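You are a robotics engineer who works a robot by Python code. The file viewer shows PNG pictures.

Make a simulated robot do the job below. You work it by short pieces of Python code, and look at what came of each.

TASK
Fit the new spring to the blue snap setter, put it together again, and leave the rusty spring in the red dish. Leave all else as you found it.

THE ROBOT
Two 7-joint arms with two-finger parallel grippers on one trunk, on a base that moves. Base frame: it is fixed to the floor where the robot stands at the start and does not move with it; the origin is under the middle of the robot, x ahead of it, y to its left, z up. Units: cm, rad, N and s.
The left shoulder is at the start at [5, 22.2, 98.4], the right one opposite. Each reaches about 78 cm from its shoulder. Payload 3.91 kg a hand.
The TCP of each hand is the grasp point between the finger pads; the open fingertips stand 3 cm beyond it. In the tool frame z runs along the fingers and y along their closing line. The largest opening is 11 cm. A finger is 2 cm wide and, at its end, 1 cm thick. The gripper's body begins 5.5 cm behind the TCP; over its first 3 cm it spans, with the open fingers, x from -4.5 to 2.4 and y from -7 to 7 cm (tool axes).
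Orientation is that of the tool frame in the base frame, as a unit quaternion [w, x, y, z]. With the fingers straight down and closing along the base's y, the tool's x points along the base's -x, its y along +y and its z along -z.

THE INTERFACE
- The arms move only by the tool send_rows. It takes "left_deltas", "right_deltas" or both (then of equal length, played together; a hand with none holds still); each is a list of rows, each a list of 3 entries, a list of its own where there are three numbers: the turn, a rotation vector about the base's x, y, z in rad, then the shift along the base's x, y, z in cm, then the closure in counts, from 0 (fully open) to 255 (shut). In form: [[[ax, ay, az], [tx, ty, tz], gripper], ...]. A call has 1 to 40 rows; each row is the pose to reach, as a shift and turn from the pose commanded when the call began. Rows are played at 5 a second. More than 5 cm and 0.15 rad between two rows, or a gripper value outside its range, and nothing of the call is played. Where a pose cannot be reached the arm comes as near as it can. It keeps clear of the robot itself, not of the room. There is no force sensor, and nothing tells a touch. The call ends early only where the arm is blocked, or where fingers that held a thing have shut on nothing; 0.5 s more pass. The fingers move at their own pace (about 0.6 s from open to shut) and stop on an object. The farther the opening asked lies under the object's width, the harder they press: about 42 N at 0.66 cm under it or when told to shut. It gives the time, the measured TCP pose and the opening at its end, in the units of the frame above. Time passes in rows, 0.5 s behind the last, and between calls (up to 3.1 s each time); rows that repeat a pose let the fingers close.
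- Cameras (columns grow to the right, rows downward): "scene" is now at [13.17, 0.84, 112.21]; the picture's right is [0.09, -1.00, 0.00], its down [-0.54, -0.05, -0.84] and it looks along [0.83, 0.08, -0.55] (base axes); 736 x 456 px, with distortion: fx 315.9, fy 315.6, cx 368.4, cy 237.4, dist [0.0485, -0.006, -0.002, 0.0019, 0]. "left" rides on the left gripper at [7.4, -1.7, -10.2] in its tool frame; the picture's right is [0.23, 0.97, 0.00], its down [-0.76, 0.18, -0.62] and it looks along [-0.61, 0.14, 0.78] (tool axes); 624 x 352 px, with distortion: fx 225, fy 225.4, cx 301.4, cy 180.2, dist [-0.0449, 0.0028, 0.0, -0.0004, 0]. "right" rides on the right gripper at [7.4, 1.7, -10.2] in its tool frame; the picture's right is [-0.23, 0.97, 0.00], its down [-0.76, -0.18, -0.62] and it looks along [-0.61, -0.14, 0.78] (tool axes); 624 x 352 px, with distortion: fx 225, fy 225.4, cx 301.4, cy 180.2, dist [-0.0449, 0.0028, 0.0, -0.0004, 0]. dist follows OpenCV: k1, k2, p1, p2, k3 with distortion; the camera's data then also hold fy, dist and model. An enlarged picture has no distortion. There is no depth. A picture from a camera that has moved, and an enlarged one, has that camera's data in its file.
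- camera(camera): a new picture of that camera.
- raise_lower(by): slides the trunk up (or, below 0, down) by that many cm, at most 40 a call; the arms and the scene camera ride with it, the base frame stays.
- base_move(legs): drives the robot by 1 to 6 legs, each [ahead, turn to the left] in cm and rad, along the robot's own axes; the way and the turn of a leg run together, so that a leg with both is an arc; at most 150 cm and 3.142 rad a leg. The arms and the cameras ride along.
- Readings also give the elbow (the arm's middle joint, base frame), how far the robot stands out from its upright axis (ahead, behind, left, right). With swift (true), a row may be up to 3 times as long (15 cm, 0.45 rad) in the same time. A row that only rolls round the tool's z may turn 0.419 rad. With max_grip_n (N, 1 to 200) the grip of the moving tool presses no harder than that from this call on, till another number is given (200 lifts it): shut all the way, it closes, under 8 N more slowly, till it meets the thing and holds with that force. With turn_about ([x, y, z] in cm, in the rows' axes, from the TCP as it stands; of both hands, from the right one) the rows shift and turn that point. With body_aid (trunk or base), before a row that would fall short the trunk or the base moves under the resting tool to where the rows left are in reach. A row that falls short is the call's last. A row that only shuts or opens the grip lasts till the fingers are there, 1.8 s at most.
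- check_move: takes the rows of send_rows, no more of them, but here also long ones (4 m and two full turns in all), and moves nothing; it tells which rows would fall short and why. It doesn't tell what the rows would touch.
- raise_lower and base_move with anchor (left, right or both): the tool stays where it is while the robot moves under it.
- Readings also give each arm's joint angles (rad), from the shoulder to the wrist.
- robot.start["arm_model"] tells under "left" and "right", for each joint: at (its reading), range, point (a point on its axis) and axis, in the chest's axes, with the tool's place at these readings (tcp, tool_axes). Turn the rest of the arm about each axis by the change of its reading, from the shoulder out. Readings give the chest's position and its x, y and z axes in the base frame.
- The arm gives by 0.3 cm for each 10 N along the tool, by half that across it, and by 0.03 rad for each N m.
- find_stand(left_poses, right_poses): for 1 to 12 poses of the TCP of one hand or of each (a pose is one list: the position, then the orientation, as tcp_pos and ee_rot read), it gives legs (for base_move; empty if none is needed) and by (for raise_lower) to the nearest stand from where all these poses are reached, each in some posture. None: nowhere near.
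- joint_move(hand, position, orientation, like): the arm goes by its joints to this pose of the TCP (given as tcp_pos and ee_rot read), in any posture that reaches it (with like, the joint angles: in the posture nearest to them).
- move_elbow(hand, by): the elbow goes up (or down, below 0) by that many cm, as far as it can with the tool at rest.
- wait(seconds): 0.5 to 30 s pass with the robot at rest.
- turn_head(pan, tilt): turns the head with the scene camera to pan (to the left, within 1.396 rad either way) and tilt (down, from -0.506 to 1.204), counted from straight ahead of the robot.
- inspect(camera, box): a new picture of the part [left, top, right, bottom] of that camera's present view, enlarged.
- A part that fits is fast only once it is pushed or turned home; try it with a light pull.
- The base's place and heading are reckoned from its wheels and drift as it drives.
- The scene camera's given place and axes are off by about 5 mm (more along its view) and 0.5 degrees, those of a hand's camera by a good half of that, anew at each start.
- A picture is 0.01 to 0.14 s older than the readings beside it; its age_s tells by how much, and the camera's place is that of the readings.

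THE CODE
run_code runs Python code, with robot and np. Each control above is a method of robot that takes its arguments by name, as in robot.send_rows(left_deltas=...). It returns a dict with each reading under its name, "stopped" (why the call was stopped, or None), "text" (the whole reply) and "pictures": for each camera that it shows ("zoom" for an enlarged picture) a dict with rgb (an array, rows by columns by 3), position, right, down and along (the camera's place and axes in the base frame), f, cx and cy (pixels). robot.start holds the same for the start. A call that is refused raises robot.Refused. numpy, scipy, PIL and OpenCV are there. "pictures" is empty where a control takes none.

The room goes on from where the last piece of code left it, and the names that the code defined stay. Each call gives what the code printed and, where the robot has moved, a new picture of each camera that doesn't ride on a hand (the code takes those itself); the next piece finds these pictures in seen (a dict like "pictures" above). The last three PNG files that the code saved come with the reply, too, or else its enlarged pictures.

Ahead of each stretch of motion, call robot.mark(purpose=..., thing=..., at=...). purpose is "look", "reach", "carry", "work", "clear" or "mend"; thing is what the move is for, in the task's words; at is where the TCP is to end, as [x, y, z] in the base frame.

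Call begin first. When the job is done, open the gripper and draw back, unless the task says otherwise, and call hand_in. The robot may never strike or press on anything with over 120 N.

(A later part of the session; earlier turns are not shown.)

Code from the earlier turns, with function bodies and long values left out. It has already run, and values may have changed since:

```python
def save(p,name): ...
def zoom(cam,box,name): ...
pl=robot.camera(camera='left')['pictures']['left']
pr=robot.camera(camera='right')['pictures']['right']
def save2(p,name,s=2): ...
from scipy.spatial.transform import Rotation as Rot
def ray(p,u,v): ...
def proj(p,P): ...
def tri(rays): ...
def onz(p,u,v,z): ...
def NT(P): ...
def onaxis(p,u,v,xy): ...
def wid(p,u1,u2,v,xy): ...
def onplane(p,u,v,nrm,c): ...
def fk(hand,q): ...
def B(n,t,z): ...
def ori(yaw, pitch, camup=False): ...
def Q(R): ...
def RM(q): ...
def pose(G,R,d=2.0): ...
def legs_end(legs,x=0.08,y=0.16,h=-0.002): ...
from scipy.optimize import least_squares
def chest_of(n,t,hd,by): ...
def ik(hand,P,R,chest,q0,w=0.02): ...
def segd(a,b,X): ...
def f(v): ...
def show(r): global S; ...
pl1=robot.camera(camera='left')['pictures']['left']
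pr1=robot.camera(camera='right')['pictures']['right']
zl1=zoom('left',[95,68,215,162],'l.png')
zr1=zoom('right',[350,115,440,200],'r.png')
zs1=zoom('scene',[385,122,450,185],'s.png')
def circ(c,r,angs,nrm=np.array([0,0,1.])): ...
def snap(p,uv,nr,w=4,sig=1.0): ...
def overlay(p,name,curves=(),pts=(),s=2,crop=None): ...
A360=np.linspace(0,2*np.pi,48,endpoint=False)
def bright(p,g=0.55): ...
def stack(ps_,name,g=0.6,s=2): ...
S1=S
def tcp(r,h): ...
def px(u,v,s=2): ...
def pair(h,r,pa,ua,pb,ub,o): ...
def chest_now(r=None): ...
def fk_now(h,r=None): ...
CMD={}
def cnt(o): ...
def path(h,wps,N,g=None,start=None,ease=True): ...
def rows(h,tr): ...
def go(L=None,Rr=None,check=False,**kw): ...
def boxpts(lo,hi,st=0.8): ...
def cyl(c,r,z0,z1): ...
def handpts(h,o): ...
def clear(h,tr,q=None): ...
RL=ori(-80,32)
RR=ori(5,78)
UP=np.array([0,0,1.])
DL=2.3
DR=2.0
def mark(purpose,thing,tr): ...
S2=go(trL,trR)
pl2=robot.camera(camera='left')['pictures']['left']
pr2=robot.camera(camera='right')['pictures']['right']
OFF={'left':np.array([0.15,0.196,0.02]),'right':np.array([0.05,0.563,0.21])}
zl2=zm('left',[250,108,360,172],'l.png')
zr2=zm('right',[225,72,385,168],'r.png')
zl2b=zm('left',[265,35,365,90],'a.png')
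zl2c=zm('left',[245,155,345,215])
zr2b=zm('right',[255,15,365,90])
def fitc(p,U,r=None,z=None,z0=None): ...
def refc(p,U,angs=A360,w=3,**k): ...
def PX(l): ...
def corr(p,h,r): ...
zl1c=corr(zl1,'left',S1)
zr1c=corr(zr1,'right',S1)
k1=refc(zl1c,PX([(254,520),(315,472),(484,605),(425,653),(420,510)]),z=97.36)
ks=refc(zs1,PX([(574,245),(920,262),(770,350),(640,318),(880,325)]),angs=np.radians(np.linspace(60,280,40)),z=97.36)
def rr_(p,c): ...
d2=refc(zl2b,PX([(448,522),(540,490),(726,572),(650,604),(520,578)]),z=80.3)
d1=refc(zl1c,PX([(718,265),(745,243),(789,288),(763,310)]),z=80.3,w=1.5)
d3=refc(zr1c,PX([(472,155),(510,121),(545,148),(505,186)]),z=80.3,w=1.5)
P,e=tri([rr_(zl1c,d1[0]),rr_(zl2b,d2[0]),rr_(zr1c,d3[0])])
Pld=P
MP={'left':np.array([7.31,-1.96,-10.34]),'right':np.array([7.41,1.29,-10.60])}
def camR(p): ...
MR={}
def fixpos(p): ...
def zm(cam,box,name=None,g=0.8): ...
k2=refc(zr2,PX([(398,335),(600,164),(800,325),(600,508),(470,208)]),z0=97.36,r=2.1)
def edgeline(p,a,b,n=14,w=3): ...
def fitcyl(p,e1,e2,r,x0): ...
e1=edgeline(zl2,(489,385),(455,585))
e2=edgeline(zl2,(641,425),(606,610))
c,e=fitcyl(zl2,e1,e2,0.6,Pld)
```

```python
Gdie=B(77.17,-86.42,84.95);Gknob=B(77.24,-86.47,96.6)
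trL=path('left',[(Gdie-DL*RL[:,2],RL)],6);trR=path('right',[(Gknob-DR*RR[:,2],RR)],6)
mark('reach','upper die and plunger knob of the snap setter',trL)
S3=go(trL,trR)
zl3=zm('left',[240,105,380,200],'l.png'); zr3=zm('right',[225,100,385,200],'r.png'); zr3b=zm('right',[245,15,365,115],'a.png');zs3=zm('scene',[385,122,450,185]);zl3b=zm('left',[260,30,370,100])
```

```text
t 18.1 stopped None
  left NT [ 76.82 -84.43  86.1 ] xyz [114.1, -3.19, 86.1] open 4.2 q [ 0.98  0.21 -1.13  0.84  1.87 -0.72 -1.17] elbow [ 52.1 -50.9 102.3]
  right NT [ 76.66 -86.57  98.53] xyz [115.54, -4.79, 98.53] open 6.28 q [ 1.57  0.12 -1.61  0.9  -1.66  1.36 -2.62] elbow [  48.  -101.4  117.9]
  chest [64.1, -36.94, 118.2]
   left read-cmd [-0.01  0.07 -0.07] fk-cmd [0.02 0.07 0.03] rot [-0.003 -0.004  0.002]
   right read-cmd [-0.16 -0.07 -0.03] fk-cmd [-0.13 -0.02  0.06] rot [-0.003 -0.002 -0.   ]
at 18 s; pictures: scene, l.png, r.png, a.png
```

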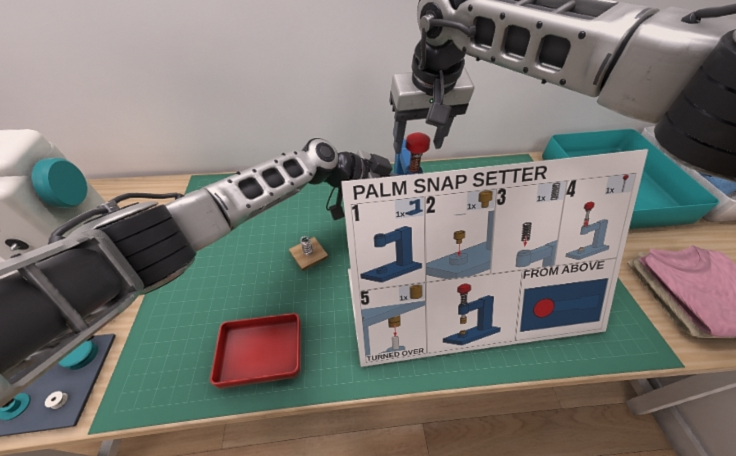

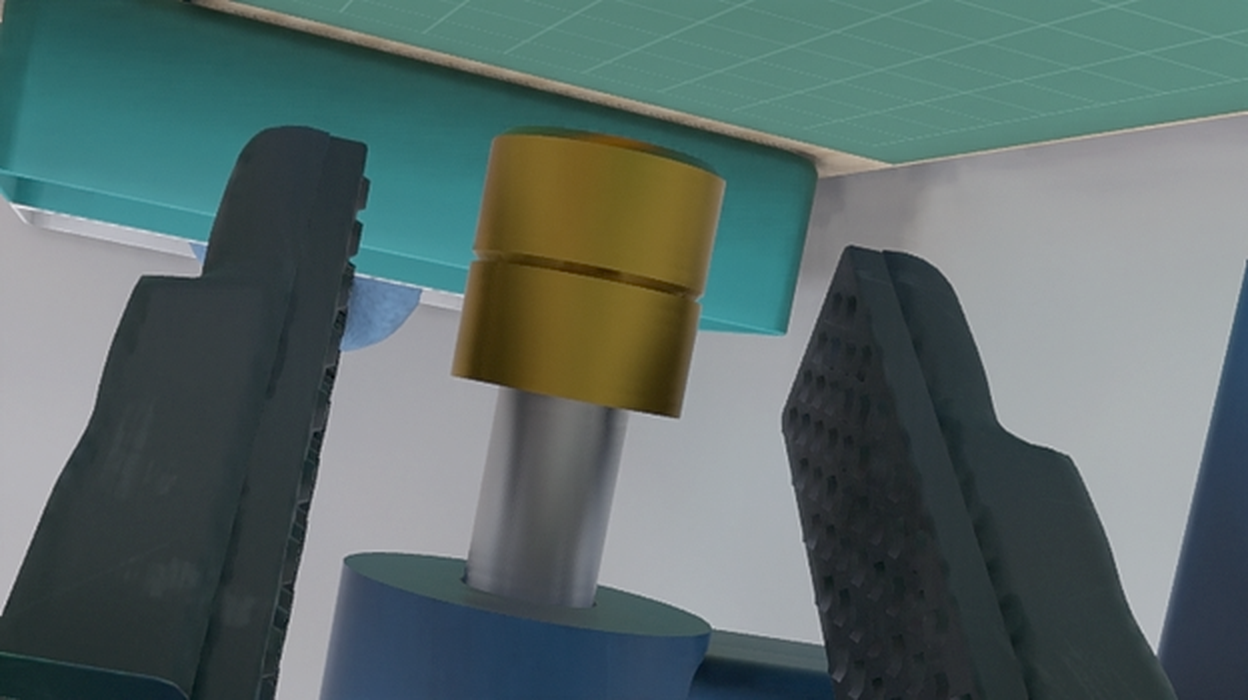

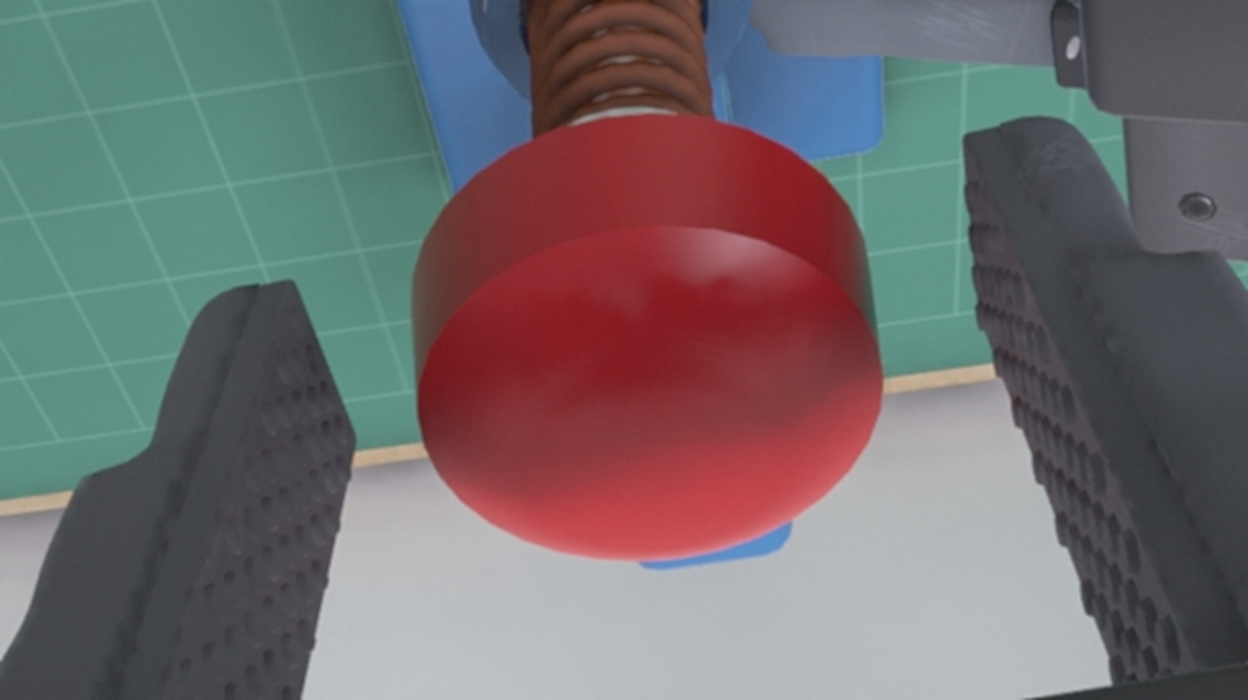

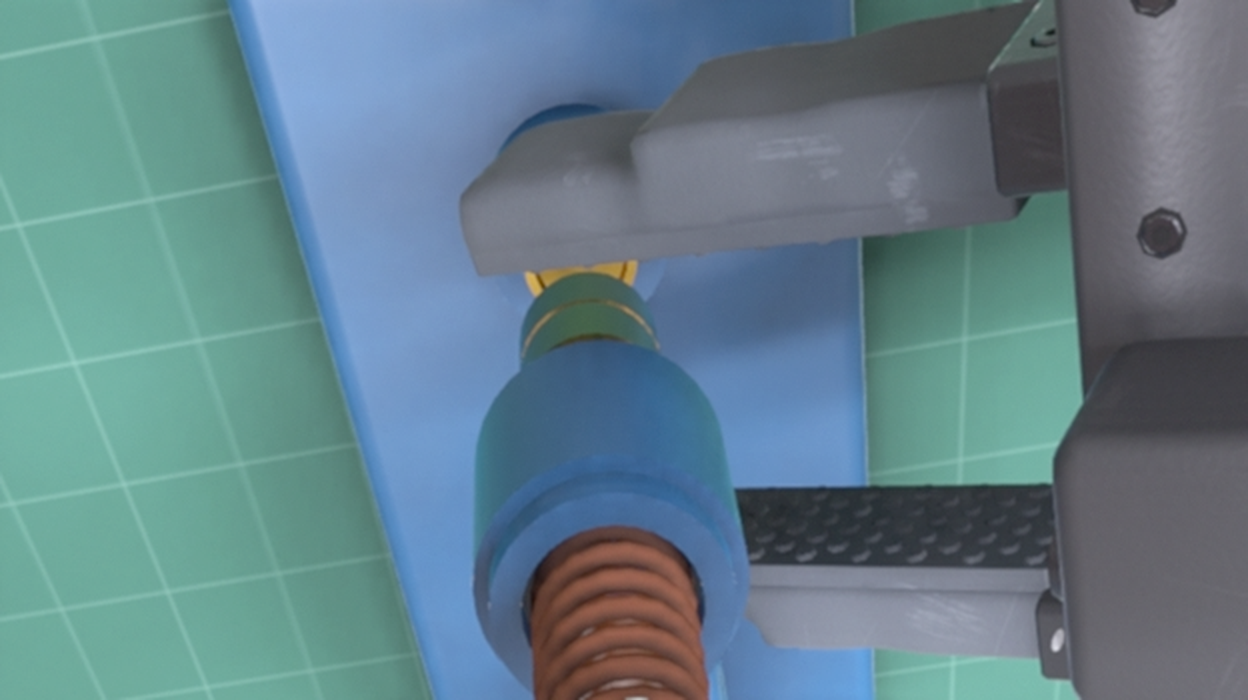

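```python
def intool(p,P): return p['Rt'].T@(P-p['pt'])
k3=refc(zr3,PX([(419,405),(660,226),(882,375),(520,262),(470,505),(830,490)]),angs=np.radians(np.linspace(50,310,50)),z0=97.3,r=2.1);print('knob R',NT(k3[0]),k3[2],intool(zr3,k3[0]-.65*UP))
e1=edgeline(zl3,(491,150),(454,365));e2=edgeline(zl3,(724,192),(682,405))
for r_ in (1.025,1.04,1.05):
    c,e=fitcyl(zl3,e1,e2,r_,Pld);c[2]=onaxis(zl3,*px(588,277),c[:2])[2];print('die L',r_,NT(c),e,intool(zl3,c))
for k,(a,b) in {'die top':((452,375),(680,418)),'die bot':((493,139),(726,180)),'head bot':((344,562),(711,627))}.items():
    A_=onaxis(zl3,*px(*a),Gdie[:2]);B_=onaxis(zl3,*px(*b),Gdie[:2]);print(k,NT((A_+B_)/2),np.linalg.norm(A_-B_))
ft=zl3['pt']+zl3['Rt']@[-1,-2.18,3]; print('L tip corner',NT(ft),'seen by R',NT(onz(zr3b,*px(479,275),ft[2])))
print('groove by R',NT(fitc(zr3b,PX([(522,356),(545,315),(590,301),(630,312),(657,345)]),z=84.55)[0]))
U=PX([(524,600),(536,565),(612,526),(690,560),(705,600)]);print('seat inner by R',fitc(zr3b,U,z=91.0)[1],NT(fitc(zr3b,U,z=91.0)[0]))
stack([zs3],'s.png',.8)
```

```text
knob R [ 77.338 -86.472  97.335] 0.008167118116044569 [-0.11  -0.006  1.938]
die L 1.025 [ 77.046 -86.347  84.488] 0.007339872327277037 [ 0.451 -0.117  2.463]
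die L 1.04 [ 77.11  -86.551  84.475] 0.0074479865009880455 [ 0.351 -0.09   2.65 ]
die L 1.05 [ 77.152 -86.687  84.467] 0.007520078368898029 [ 0.284 -0.072  2.775]
die top [ 77.073 -86.375  85.55 ] 2.0564125749793267
die bot [ 77.054 -86.38   83.456] 2.0649141709957726
head bot [ 77.038 -86.263  87.338] 3.319769170714666
L tip corner [ 75.225 -87.909  85.433] seen by R [ 75.354 -87.753  85.433]
groove by R [ 77.291 -86.47   84.55 ]
seat inner by R 1.0938398972358725 [ 77.228 -86.454  91.   ]
at 18 s; pictures: s.png
```

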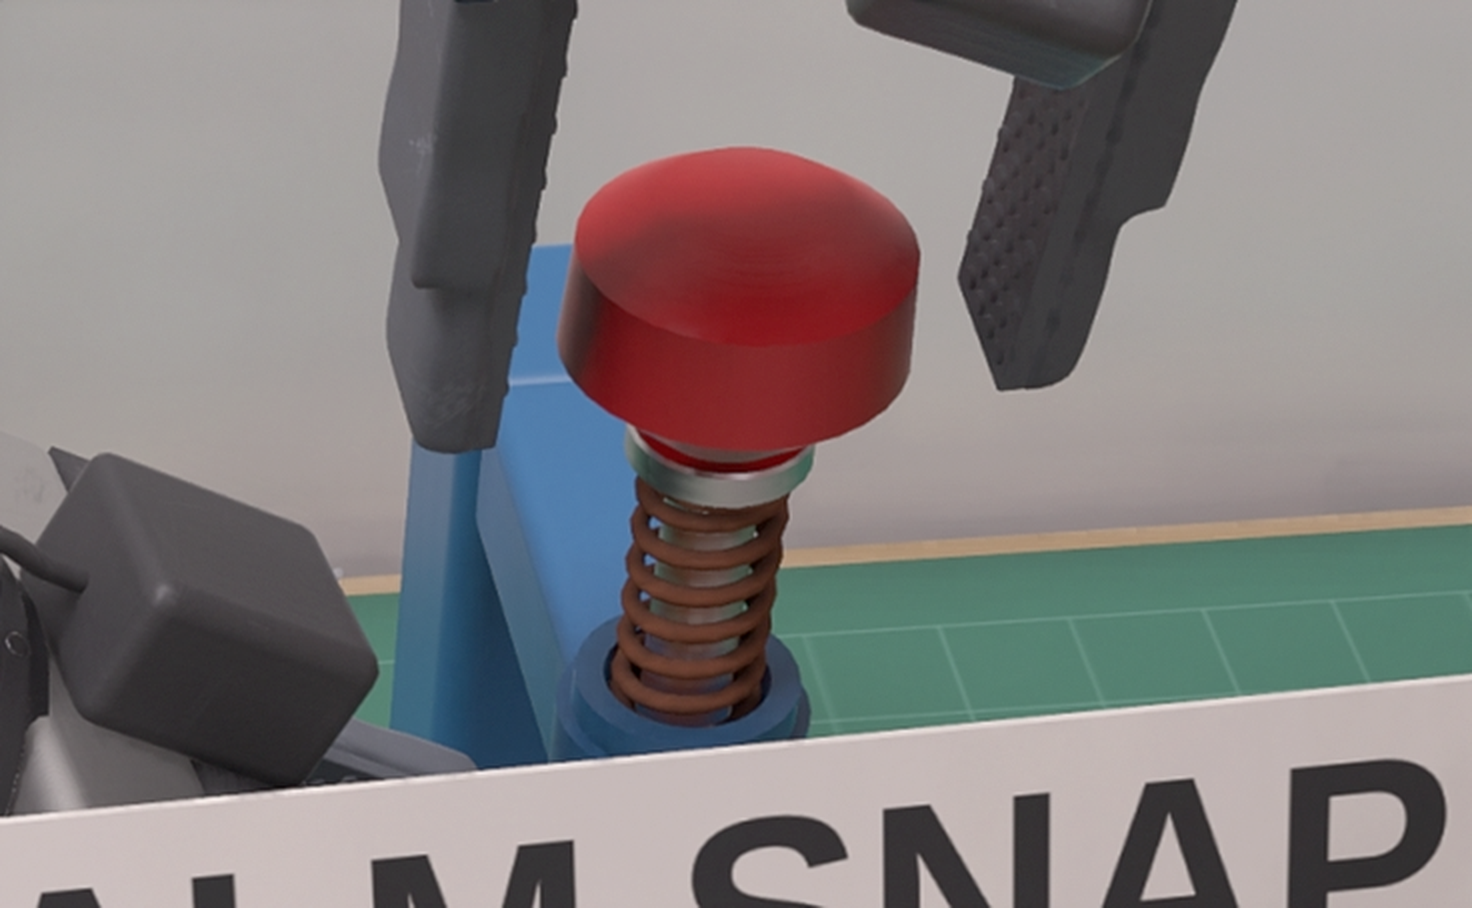

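```python
Gdie=B(77.07,-86.42,84.83)
pL=Gdie-DL*RL[:,2];pR=CMD['right'][0]
trL=[(pL,RL,g) for g in (cnt(3.2),cnt(2.4),cnt(1.7),255)];trR=[(pR,RR,g) for g in (cnt(5.3),cnt(4.6),cnt(3.9),255)]
mark('reach','upper die and plunger knob of the snap setter',trL)
S4=go(trL,trR)
zl4=zm('left',[240,105,380,200],'l.png'); zr4=zm('right',[225,100,385,200],'r.png'); zr4b=zm('right',[245,15,365,115]);zs4=zm('scene',[385,122,450,185],'s.png');zl4b=zm('left',[260,30,370,100])
```

```text
t 19.6 stopped None
  left NT [ 76.8  -84.46  85.98] xyz [114.11, -3.23, 85.98] open 1.98 q [ 0.97  0.21 -1.13  0.84  1.87 -0.71 -1.18] elbow [ 51.8 -50.7 102.3]
  right NT [ 76.66 -86.59  98.53] xyz [115.55, -4.8, 98.53] open 4.25 q [ 1.57  0.12 -1.61  0.9  -1.66  1.36 -2.62] elbow [  47.8 -101.4  118.1]
  chest [64.1, -36.94, 118.2]
   left read-cmd [ 0.07  0.04 -0.07] fk-cmd [ 0.05  0.08 -0.08] rot [-0.005 -0.003  0.   ]
   right read-cmd [-0.16 -0.08 -0.03] fk-cmd [-0.1   0.01  0.07] rot [-0.002 -0.005  0.   ]
at 20 s; pictures: scene, l.png, r.png, s.png
```

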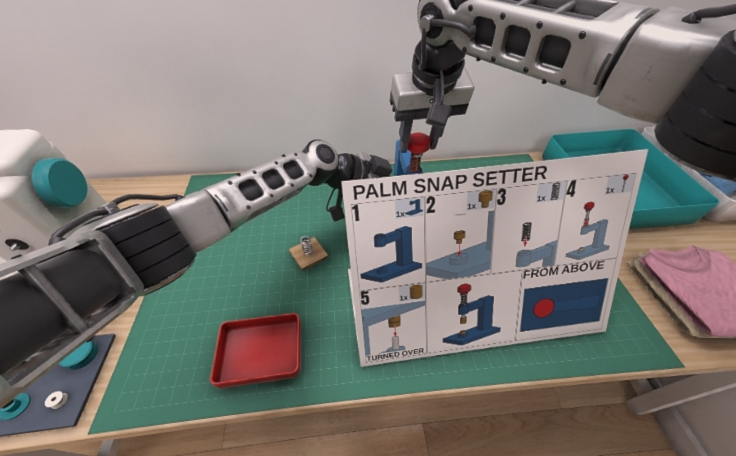

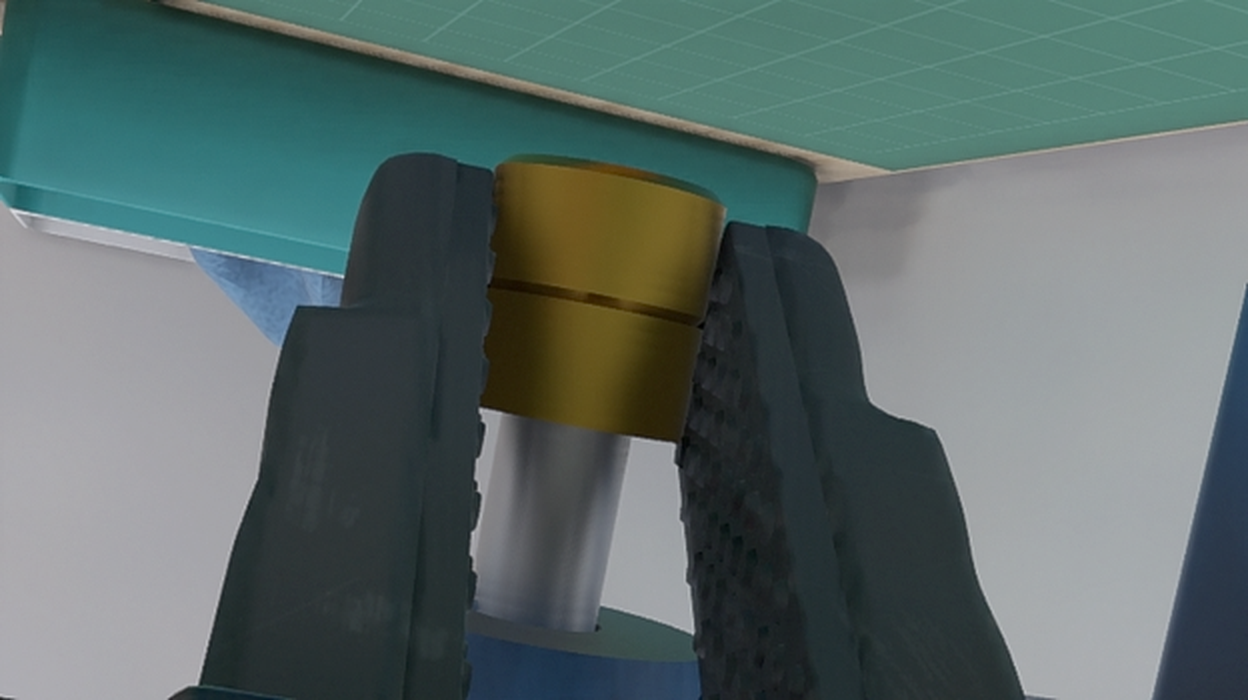

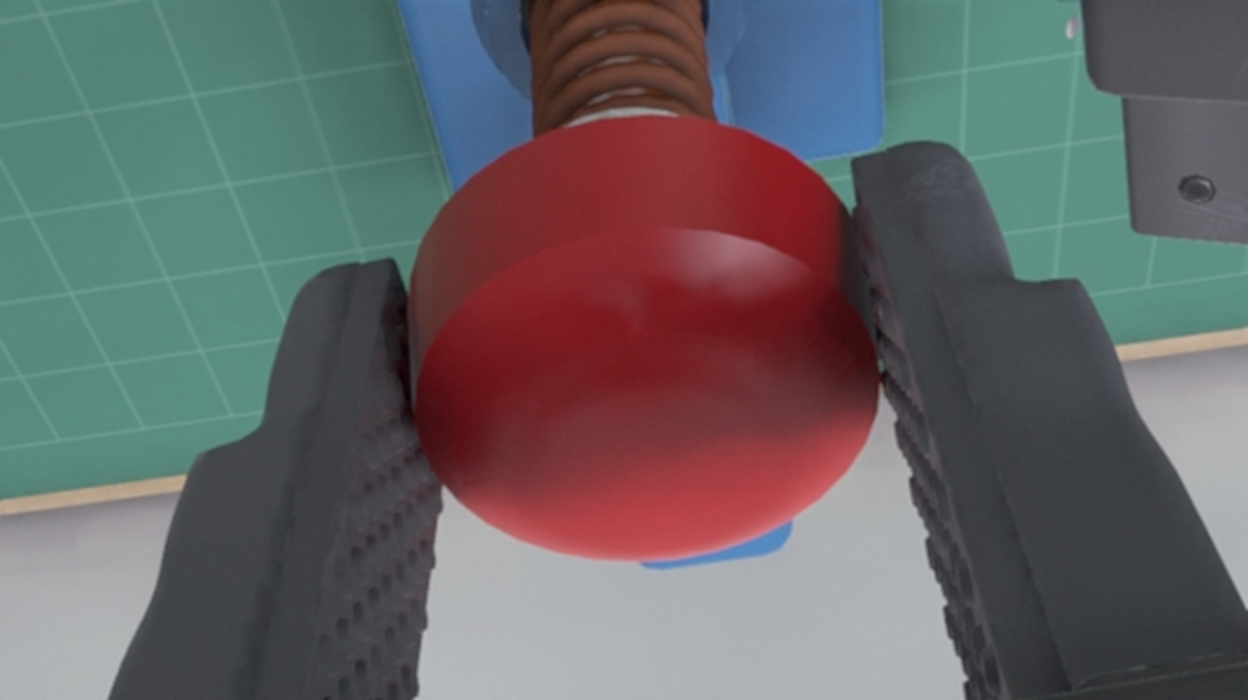

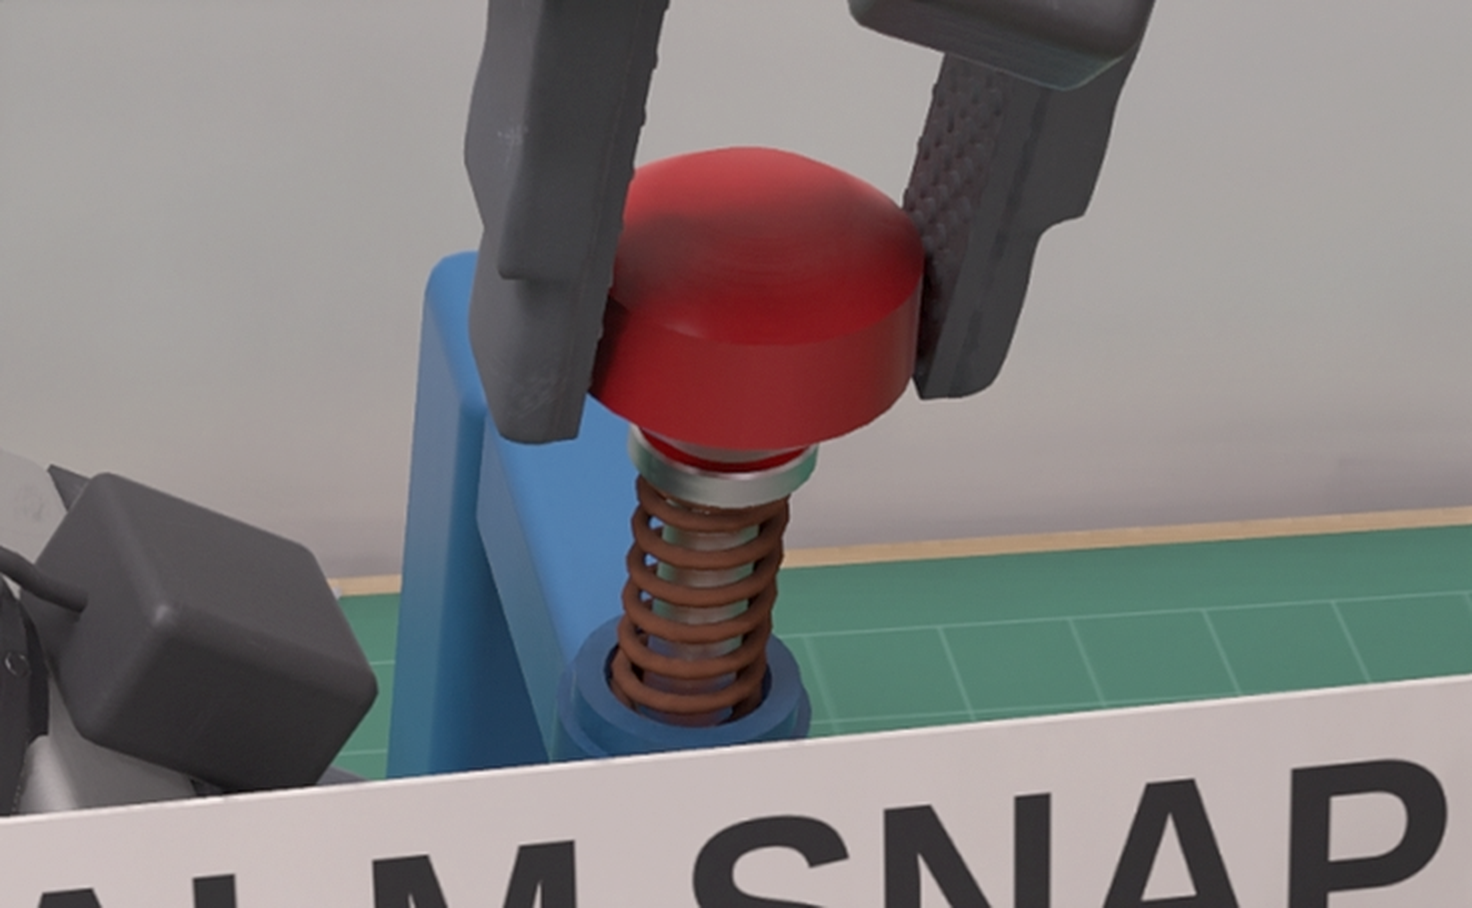

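```python
HOME={h:CMD[h] for h in CMD}
trL=path('left',[(HOME['left'][0]-2.3*UP,RL)],9)
mark('work','upper die',trL)
S5=go(trL)
zl5=zm('left',[230,85,390,200],'l.png'); zr5b=zm('right',[245,15,365,115],'r.png');zs5=zm('scene',[385,122,450,185],'s.png')
```

```text
t 21.7 stopped None
  left NT [ 76.73 -84.4   83.69] xyz [114.02, -3.24, 83.69] open 1.98 q [ 0.94  0.16 -1.09  0.74  1.89 -0.72 -1.28] elbow [ 51.5 -52.  101.4]
  right NT [ 76.66 -86.59  98.53] xyz [115.55, -4.8, 98.53] open 4.25 q [ 1.57  0.12 -1.61  0.9  -1.66  1.36 -2.62] elbow [  47.8 -101.4  118.1]
  chest [64.1, -36.94, 118.2]
   left read-cmd [-0.    0.1  -0.06] fk-cmd [0.02 0.07 0.01] rot [-0.005 -0.003  0.   ]
   right read-cmd [-0.16 -0.08 -0.03] fk-cmd [-0.12  0.04  0.06] rot [-0.002 -0.005  0.   ]
at 22 s; pictures: scene, l.png, r.png, s.png
```

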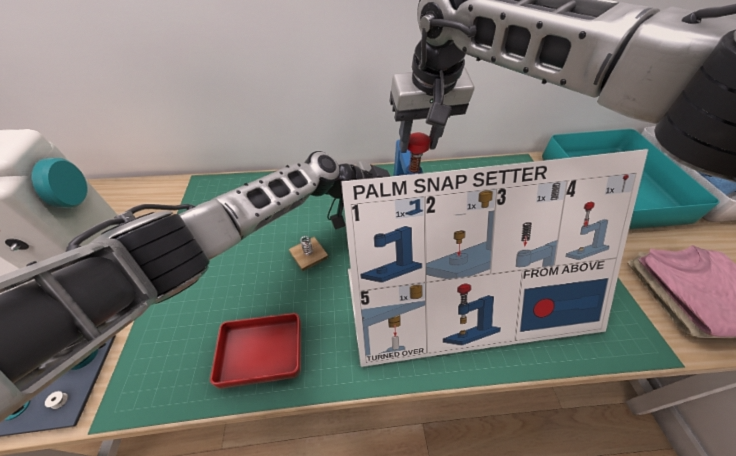

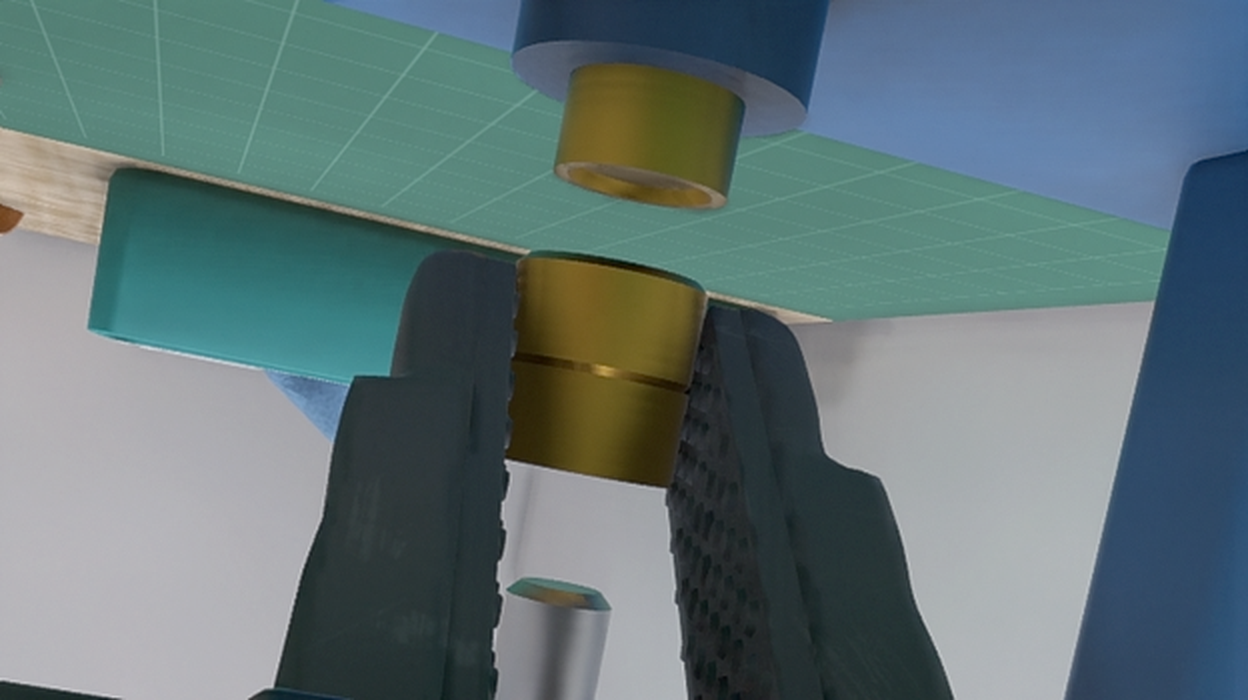

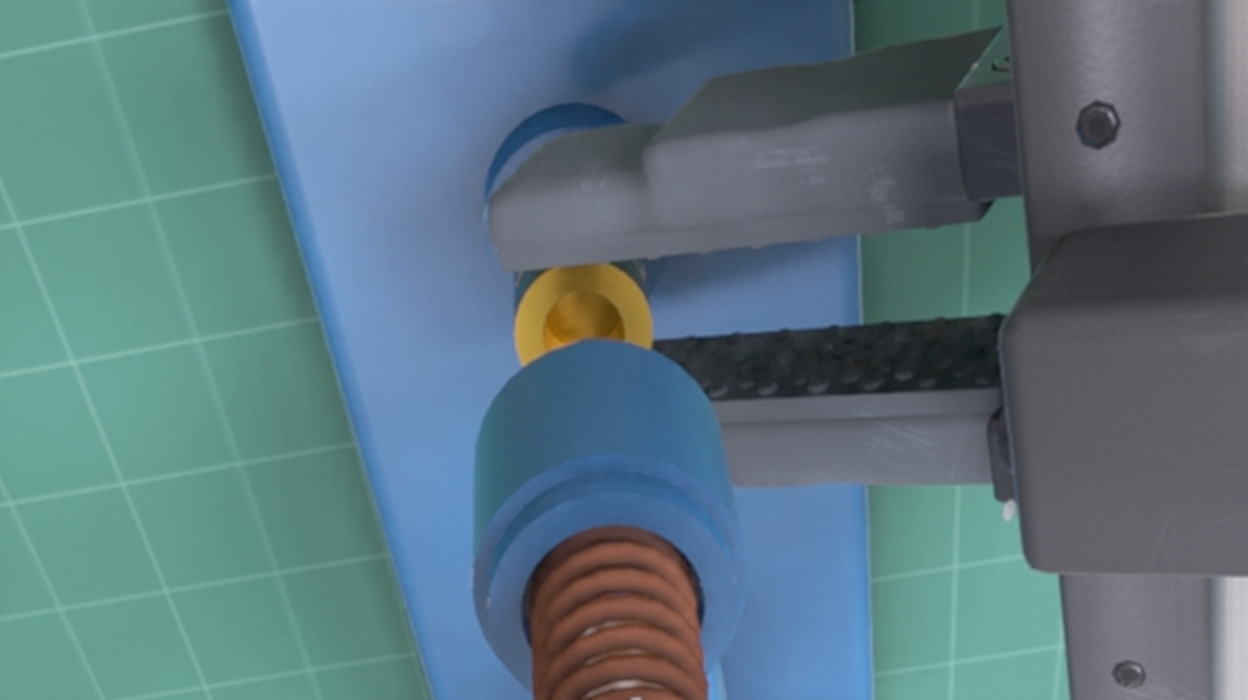

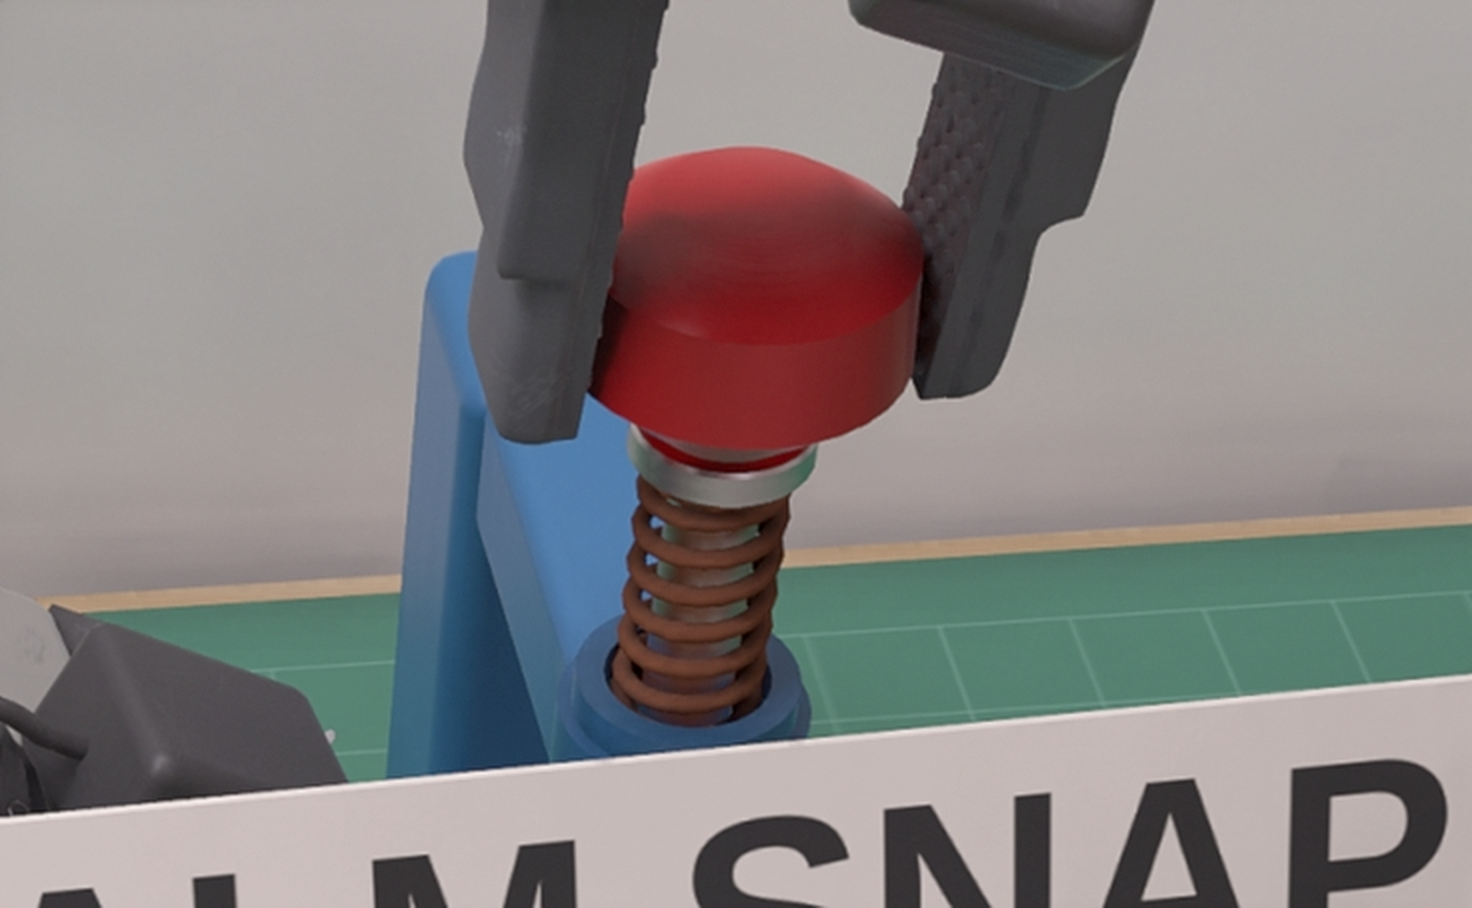

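```python
for k,(a,b) in {'die top':((484,455),(670,488)),'die bot':((519,262),(708,294)),'ldie top':((555,171),(727,201)),'rod chamfer':((507,590),(611,607)),'rod tip':((523,578),(597,591))}.items():
    A_=onaxis(zl5,*px(*a),Gdie[:2]);B_=onaxis(zl5,*px(*b),Gdie[:2]);print(k,NT((A_+B_)/2),np.linalg.norm(A_-B_))
trR=path('right',[(HOME['right'][0]+11.0*UP,RR)],14)
mark('work','plunger',trR)
S6=go(None,trR)
zr6=zm('right',[245,35,365,135],'r.png');zs6=zm('scene',[385,122,450,185],'s.png');zs6b=zm('scene',[380,75,460,180],'a.png')
```

```text
die top [ 77.024 -86.36   83.352] 2.037769192548572
die bot [ 77.012 -86.364  81.266] 2.036527528522218
ldie top [ 77.11  -86.346  80.273] 1.8430859010679432
rod chamfer [ 77.107 -86.385  84.749] 1.1521560252206011
rod tip [ 77.092 -86.401  84.597] 0.8211493701843814
t 24.7 stopped None
  left NT [ 76.74 -84.42  83.69] xyz [114.04, -3.24, 83.69] open 1.98 q [ 0.94  0.16 -1.09  0.74  1.89 -0.72 -1.28] elbow [ 51.5 -52.  101.4]
  right NT [ 76.78 -86.38 109.46] xyz [115.48, -4.57, 109.46] open 4.25 q [ 1.74  0.08 -1.53  0.8  -1.58  1.54 -2.68] elbow [  47.6 -100.1  123.3]
  chest [64.11, -36.93, 118.2]
   left read-cmd [ 0.01  0.08 -0.06] fk-cmd [-0.02  0.06 -0.06] rot [-0.004 -0.005  0.001]
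   right read-cmd [-0.04  0.13 -0.1 ] fk-cmd [-0.02  0.1   0.01] rot [-0.003 -0.002 -0.   ]
at 25 s; pictures: scene, r.png, s.png, a.png
```

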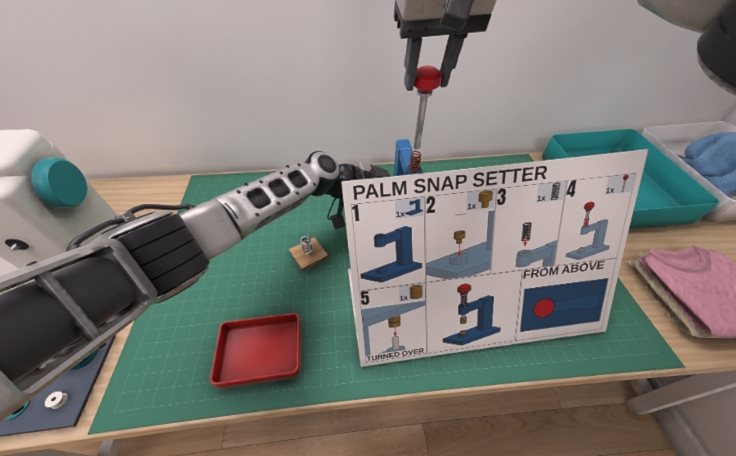

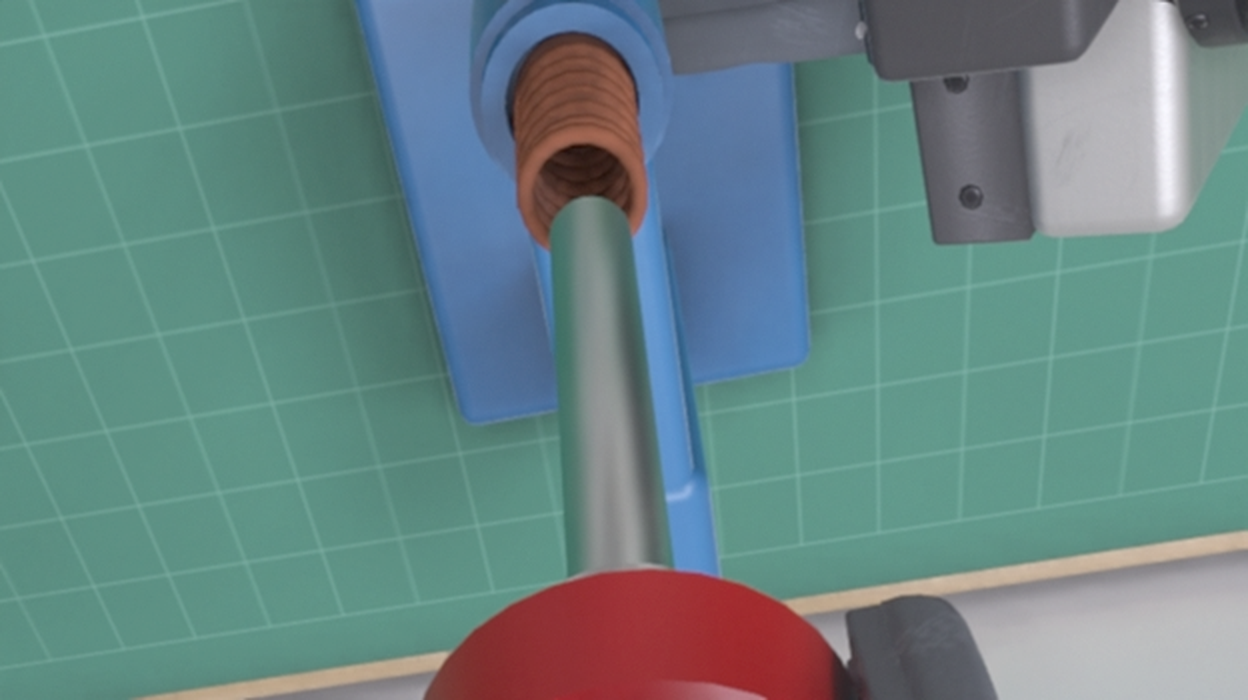

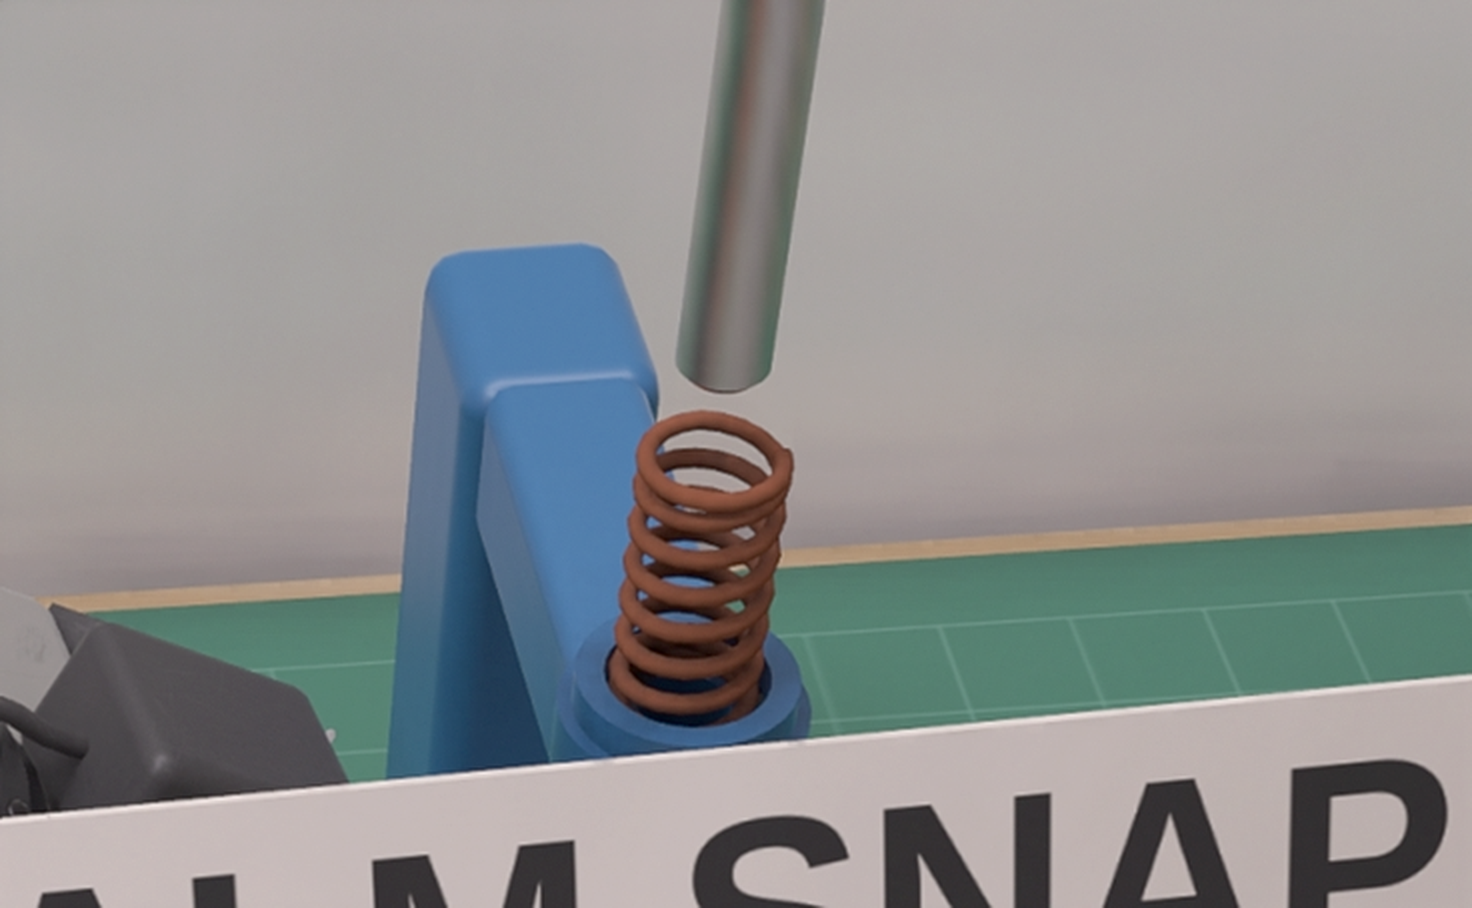

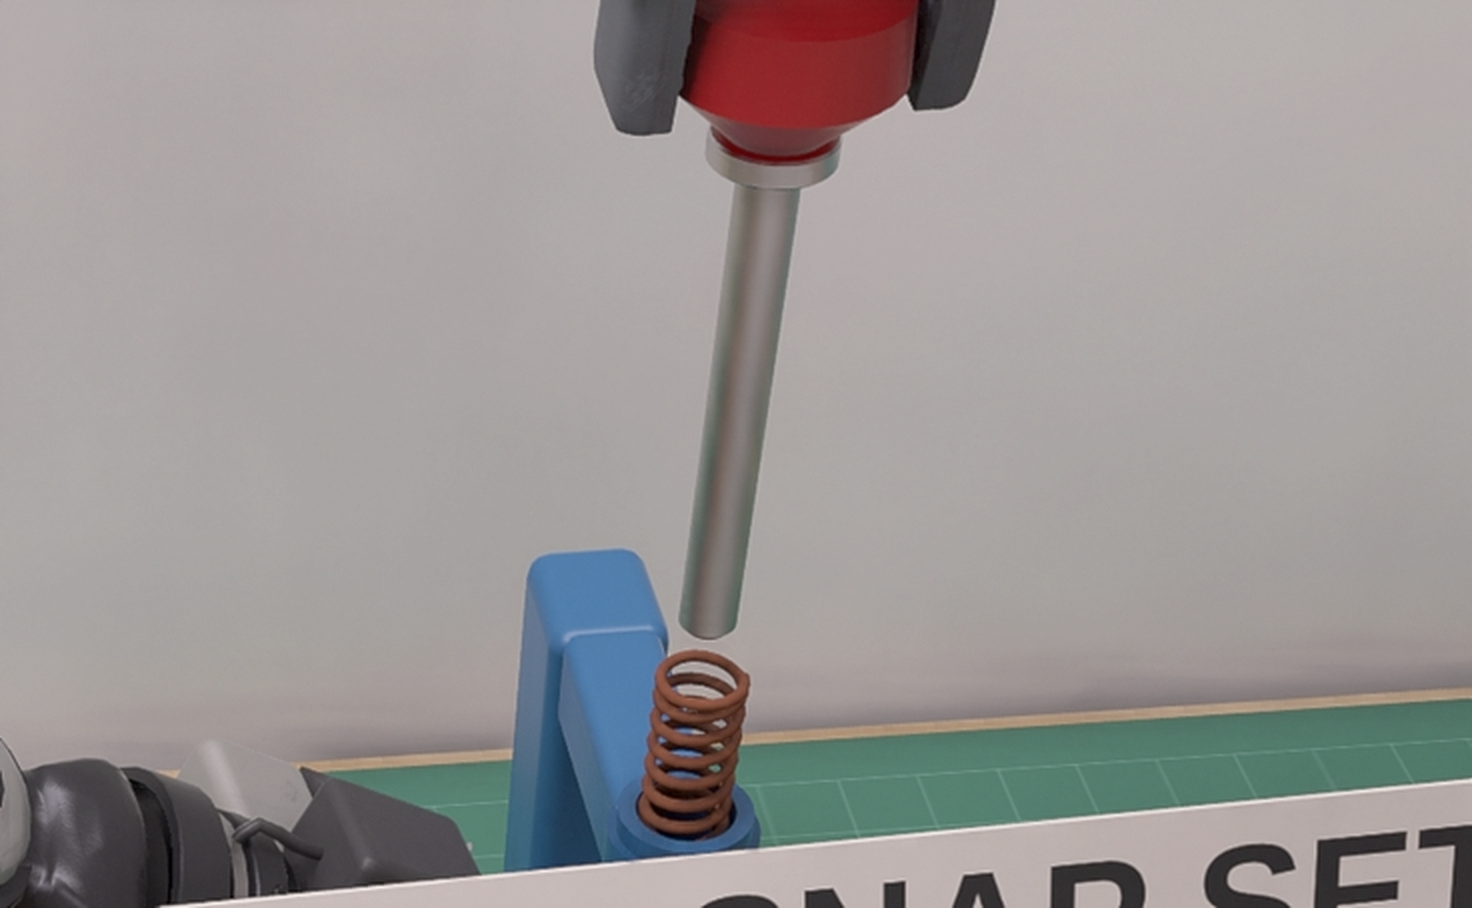

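```python
AX=np.array([77.12,-86.37])
OUT=CMD['right']
PARK=HOME['left'][0]+B(0.07,0,-3.2)
trL=path('left',[(PARK,RL)],6)+[(PARK,RL,255)]
trR=path('right',[(OUT[0]+B(-1.5,-6.5,1.5),RR)],7)
mark('carry','upper die onto the lower die; plunger aside',trL)
S7=go(trL,trR)
zl7=zm('left',[240,90,380,185],'l.png'); zr7=zm('right',[290,5,410,105],'r.png')
```

```text
t 26.6 stopped None
  left NT [ 76.81 -84.46  82.83] xyz [114.12, -3.22, 82.83] open 1.98 q [ 0.94  0.14 -1.07  0.69  1.9  -0.73 -1.33] elbow [ 51.1 -52.9 101.3]
  right NT [ 75.35 -92.94 111.11] xyz [119.22, -10.15, 111.11] open 4.25 q [ 1.77  0.27 -1.52  0.96 -1.56  1.57 -2.72] elbow [  46.  -105.8  124.1]
  chest [64.11, -36.93, 118.2]
   left read-cmd [ 0.01  0.04 -0.02] fk-cmd [0.03 0.04 0.01] rot [-0.005 -0.003  0.   ]
   right read-cmd [0.03 0.06 0.05] fk-cmd [0.01 0.12 0.11] rot [-0.003 -0.002 -0.   ]
at 27 s; pictures: scene, l.png, r.png
```

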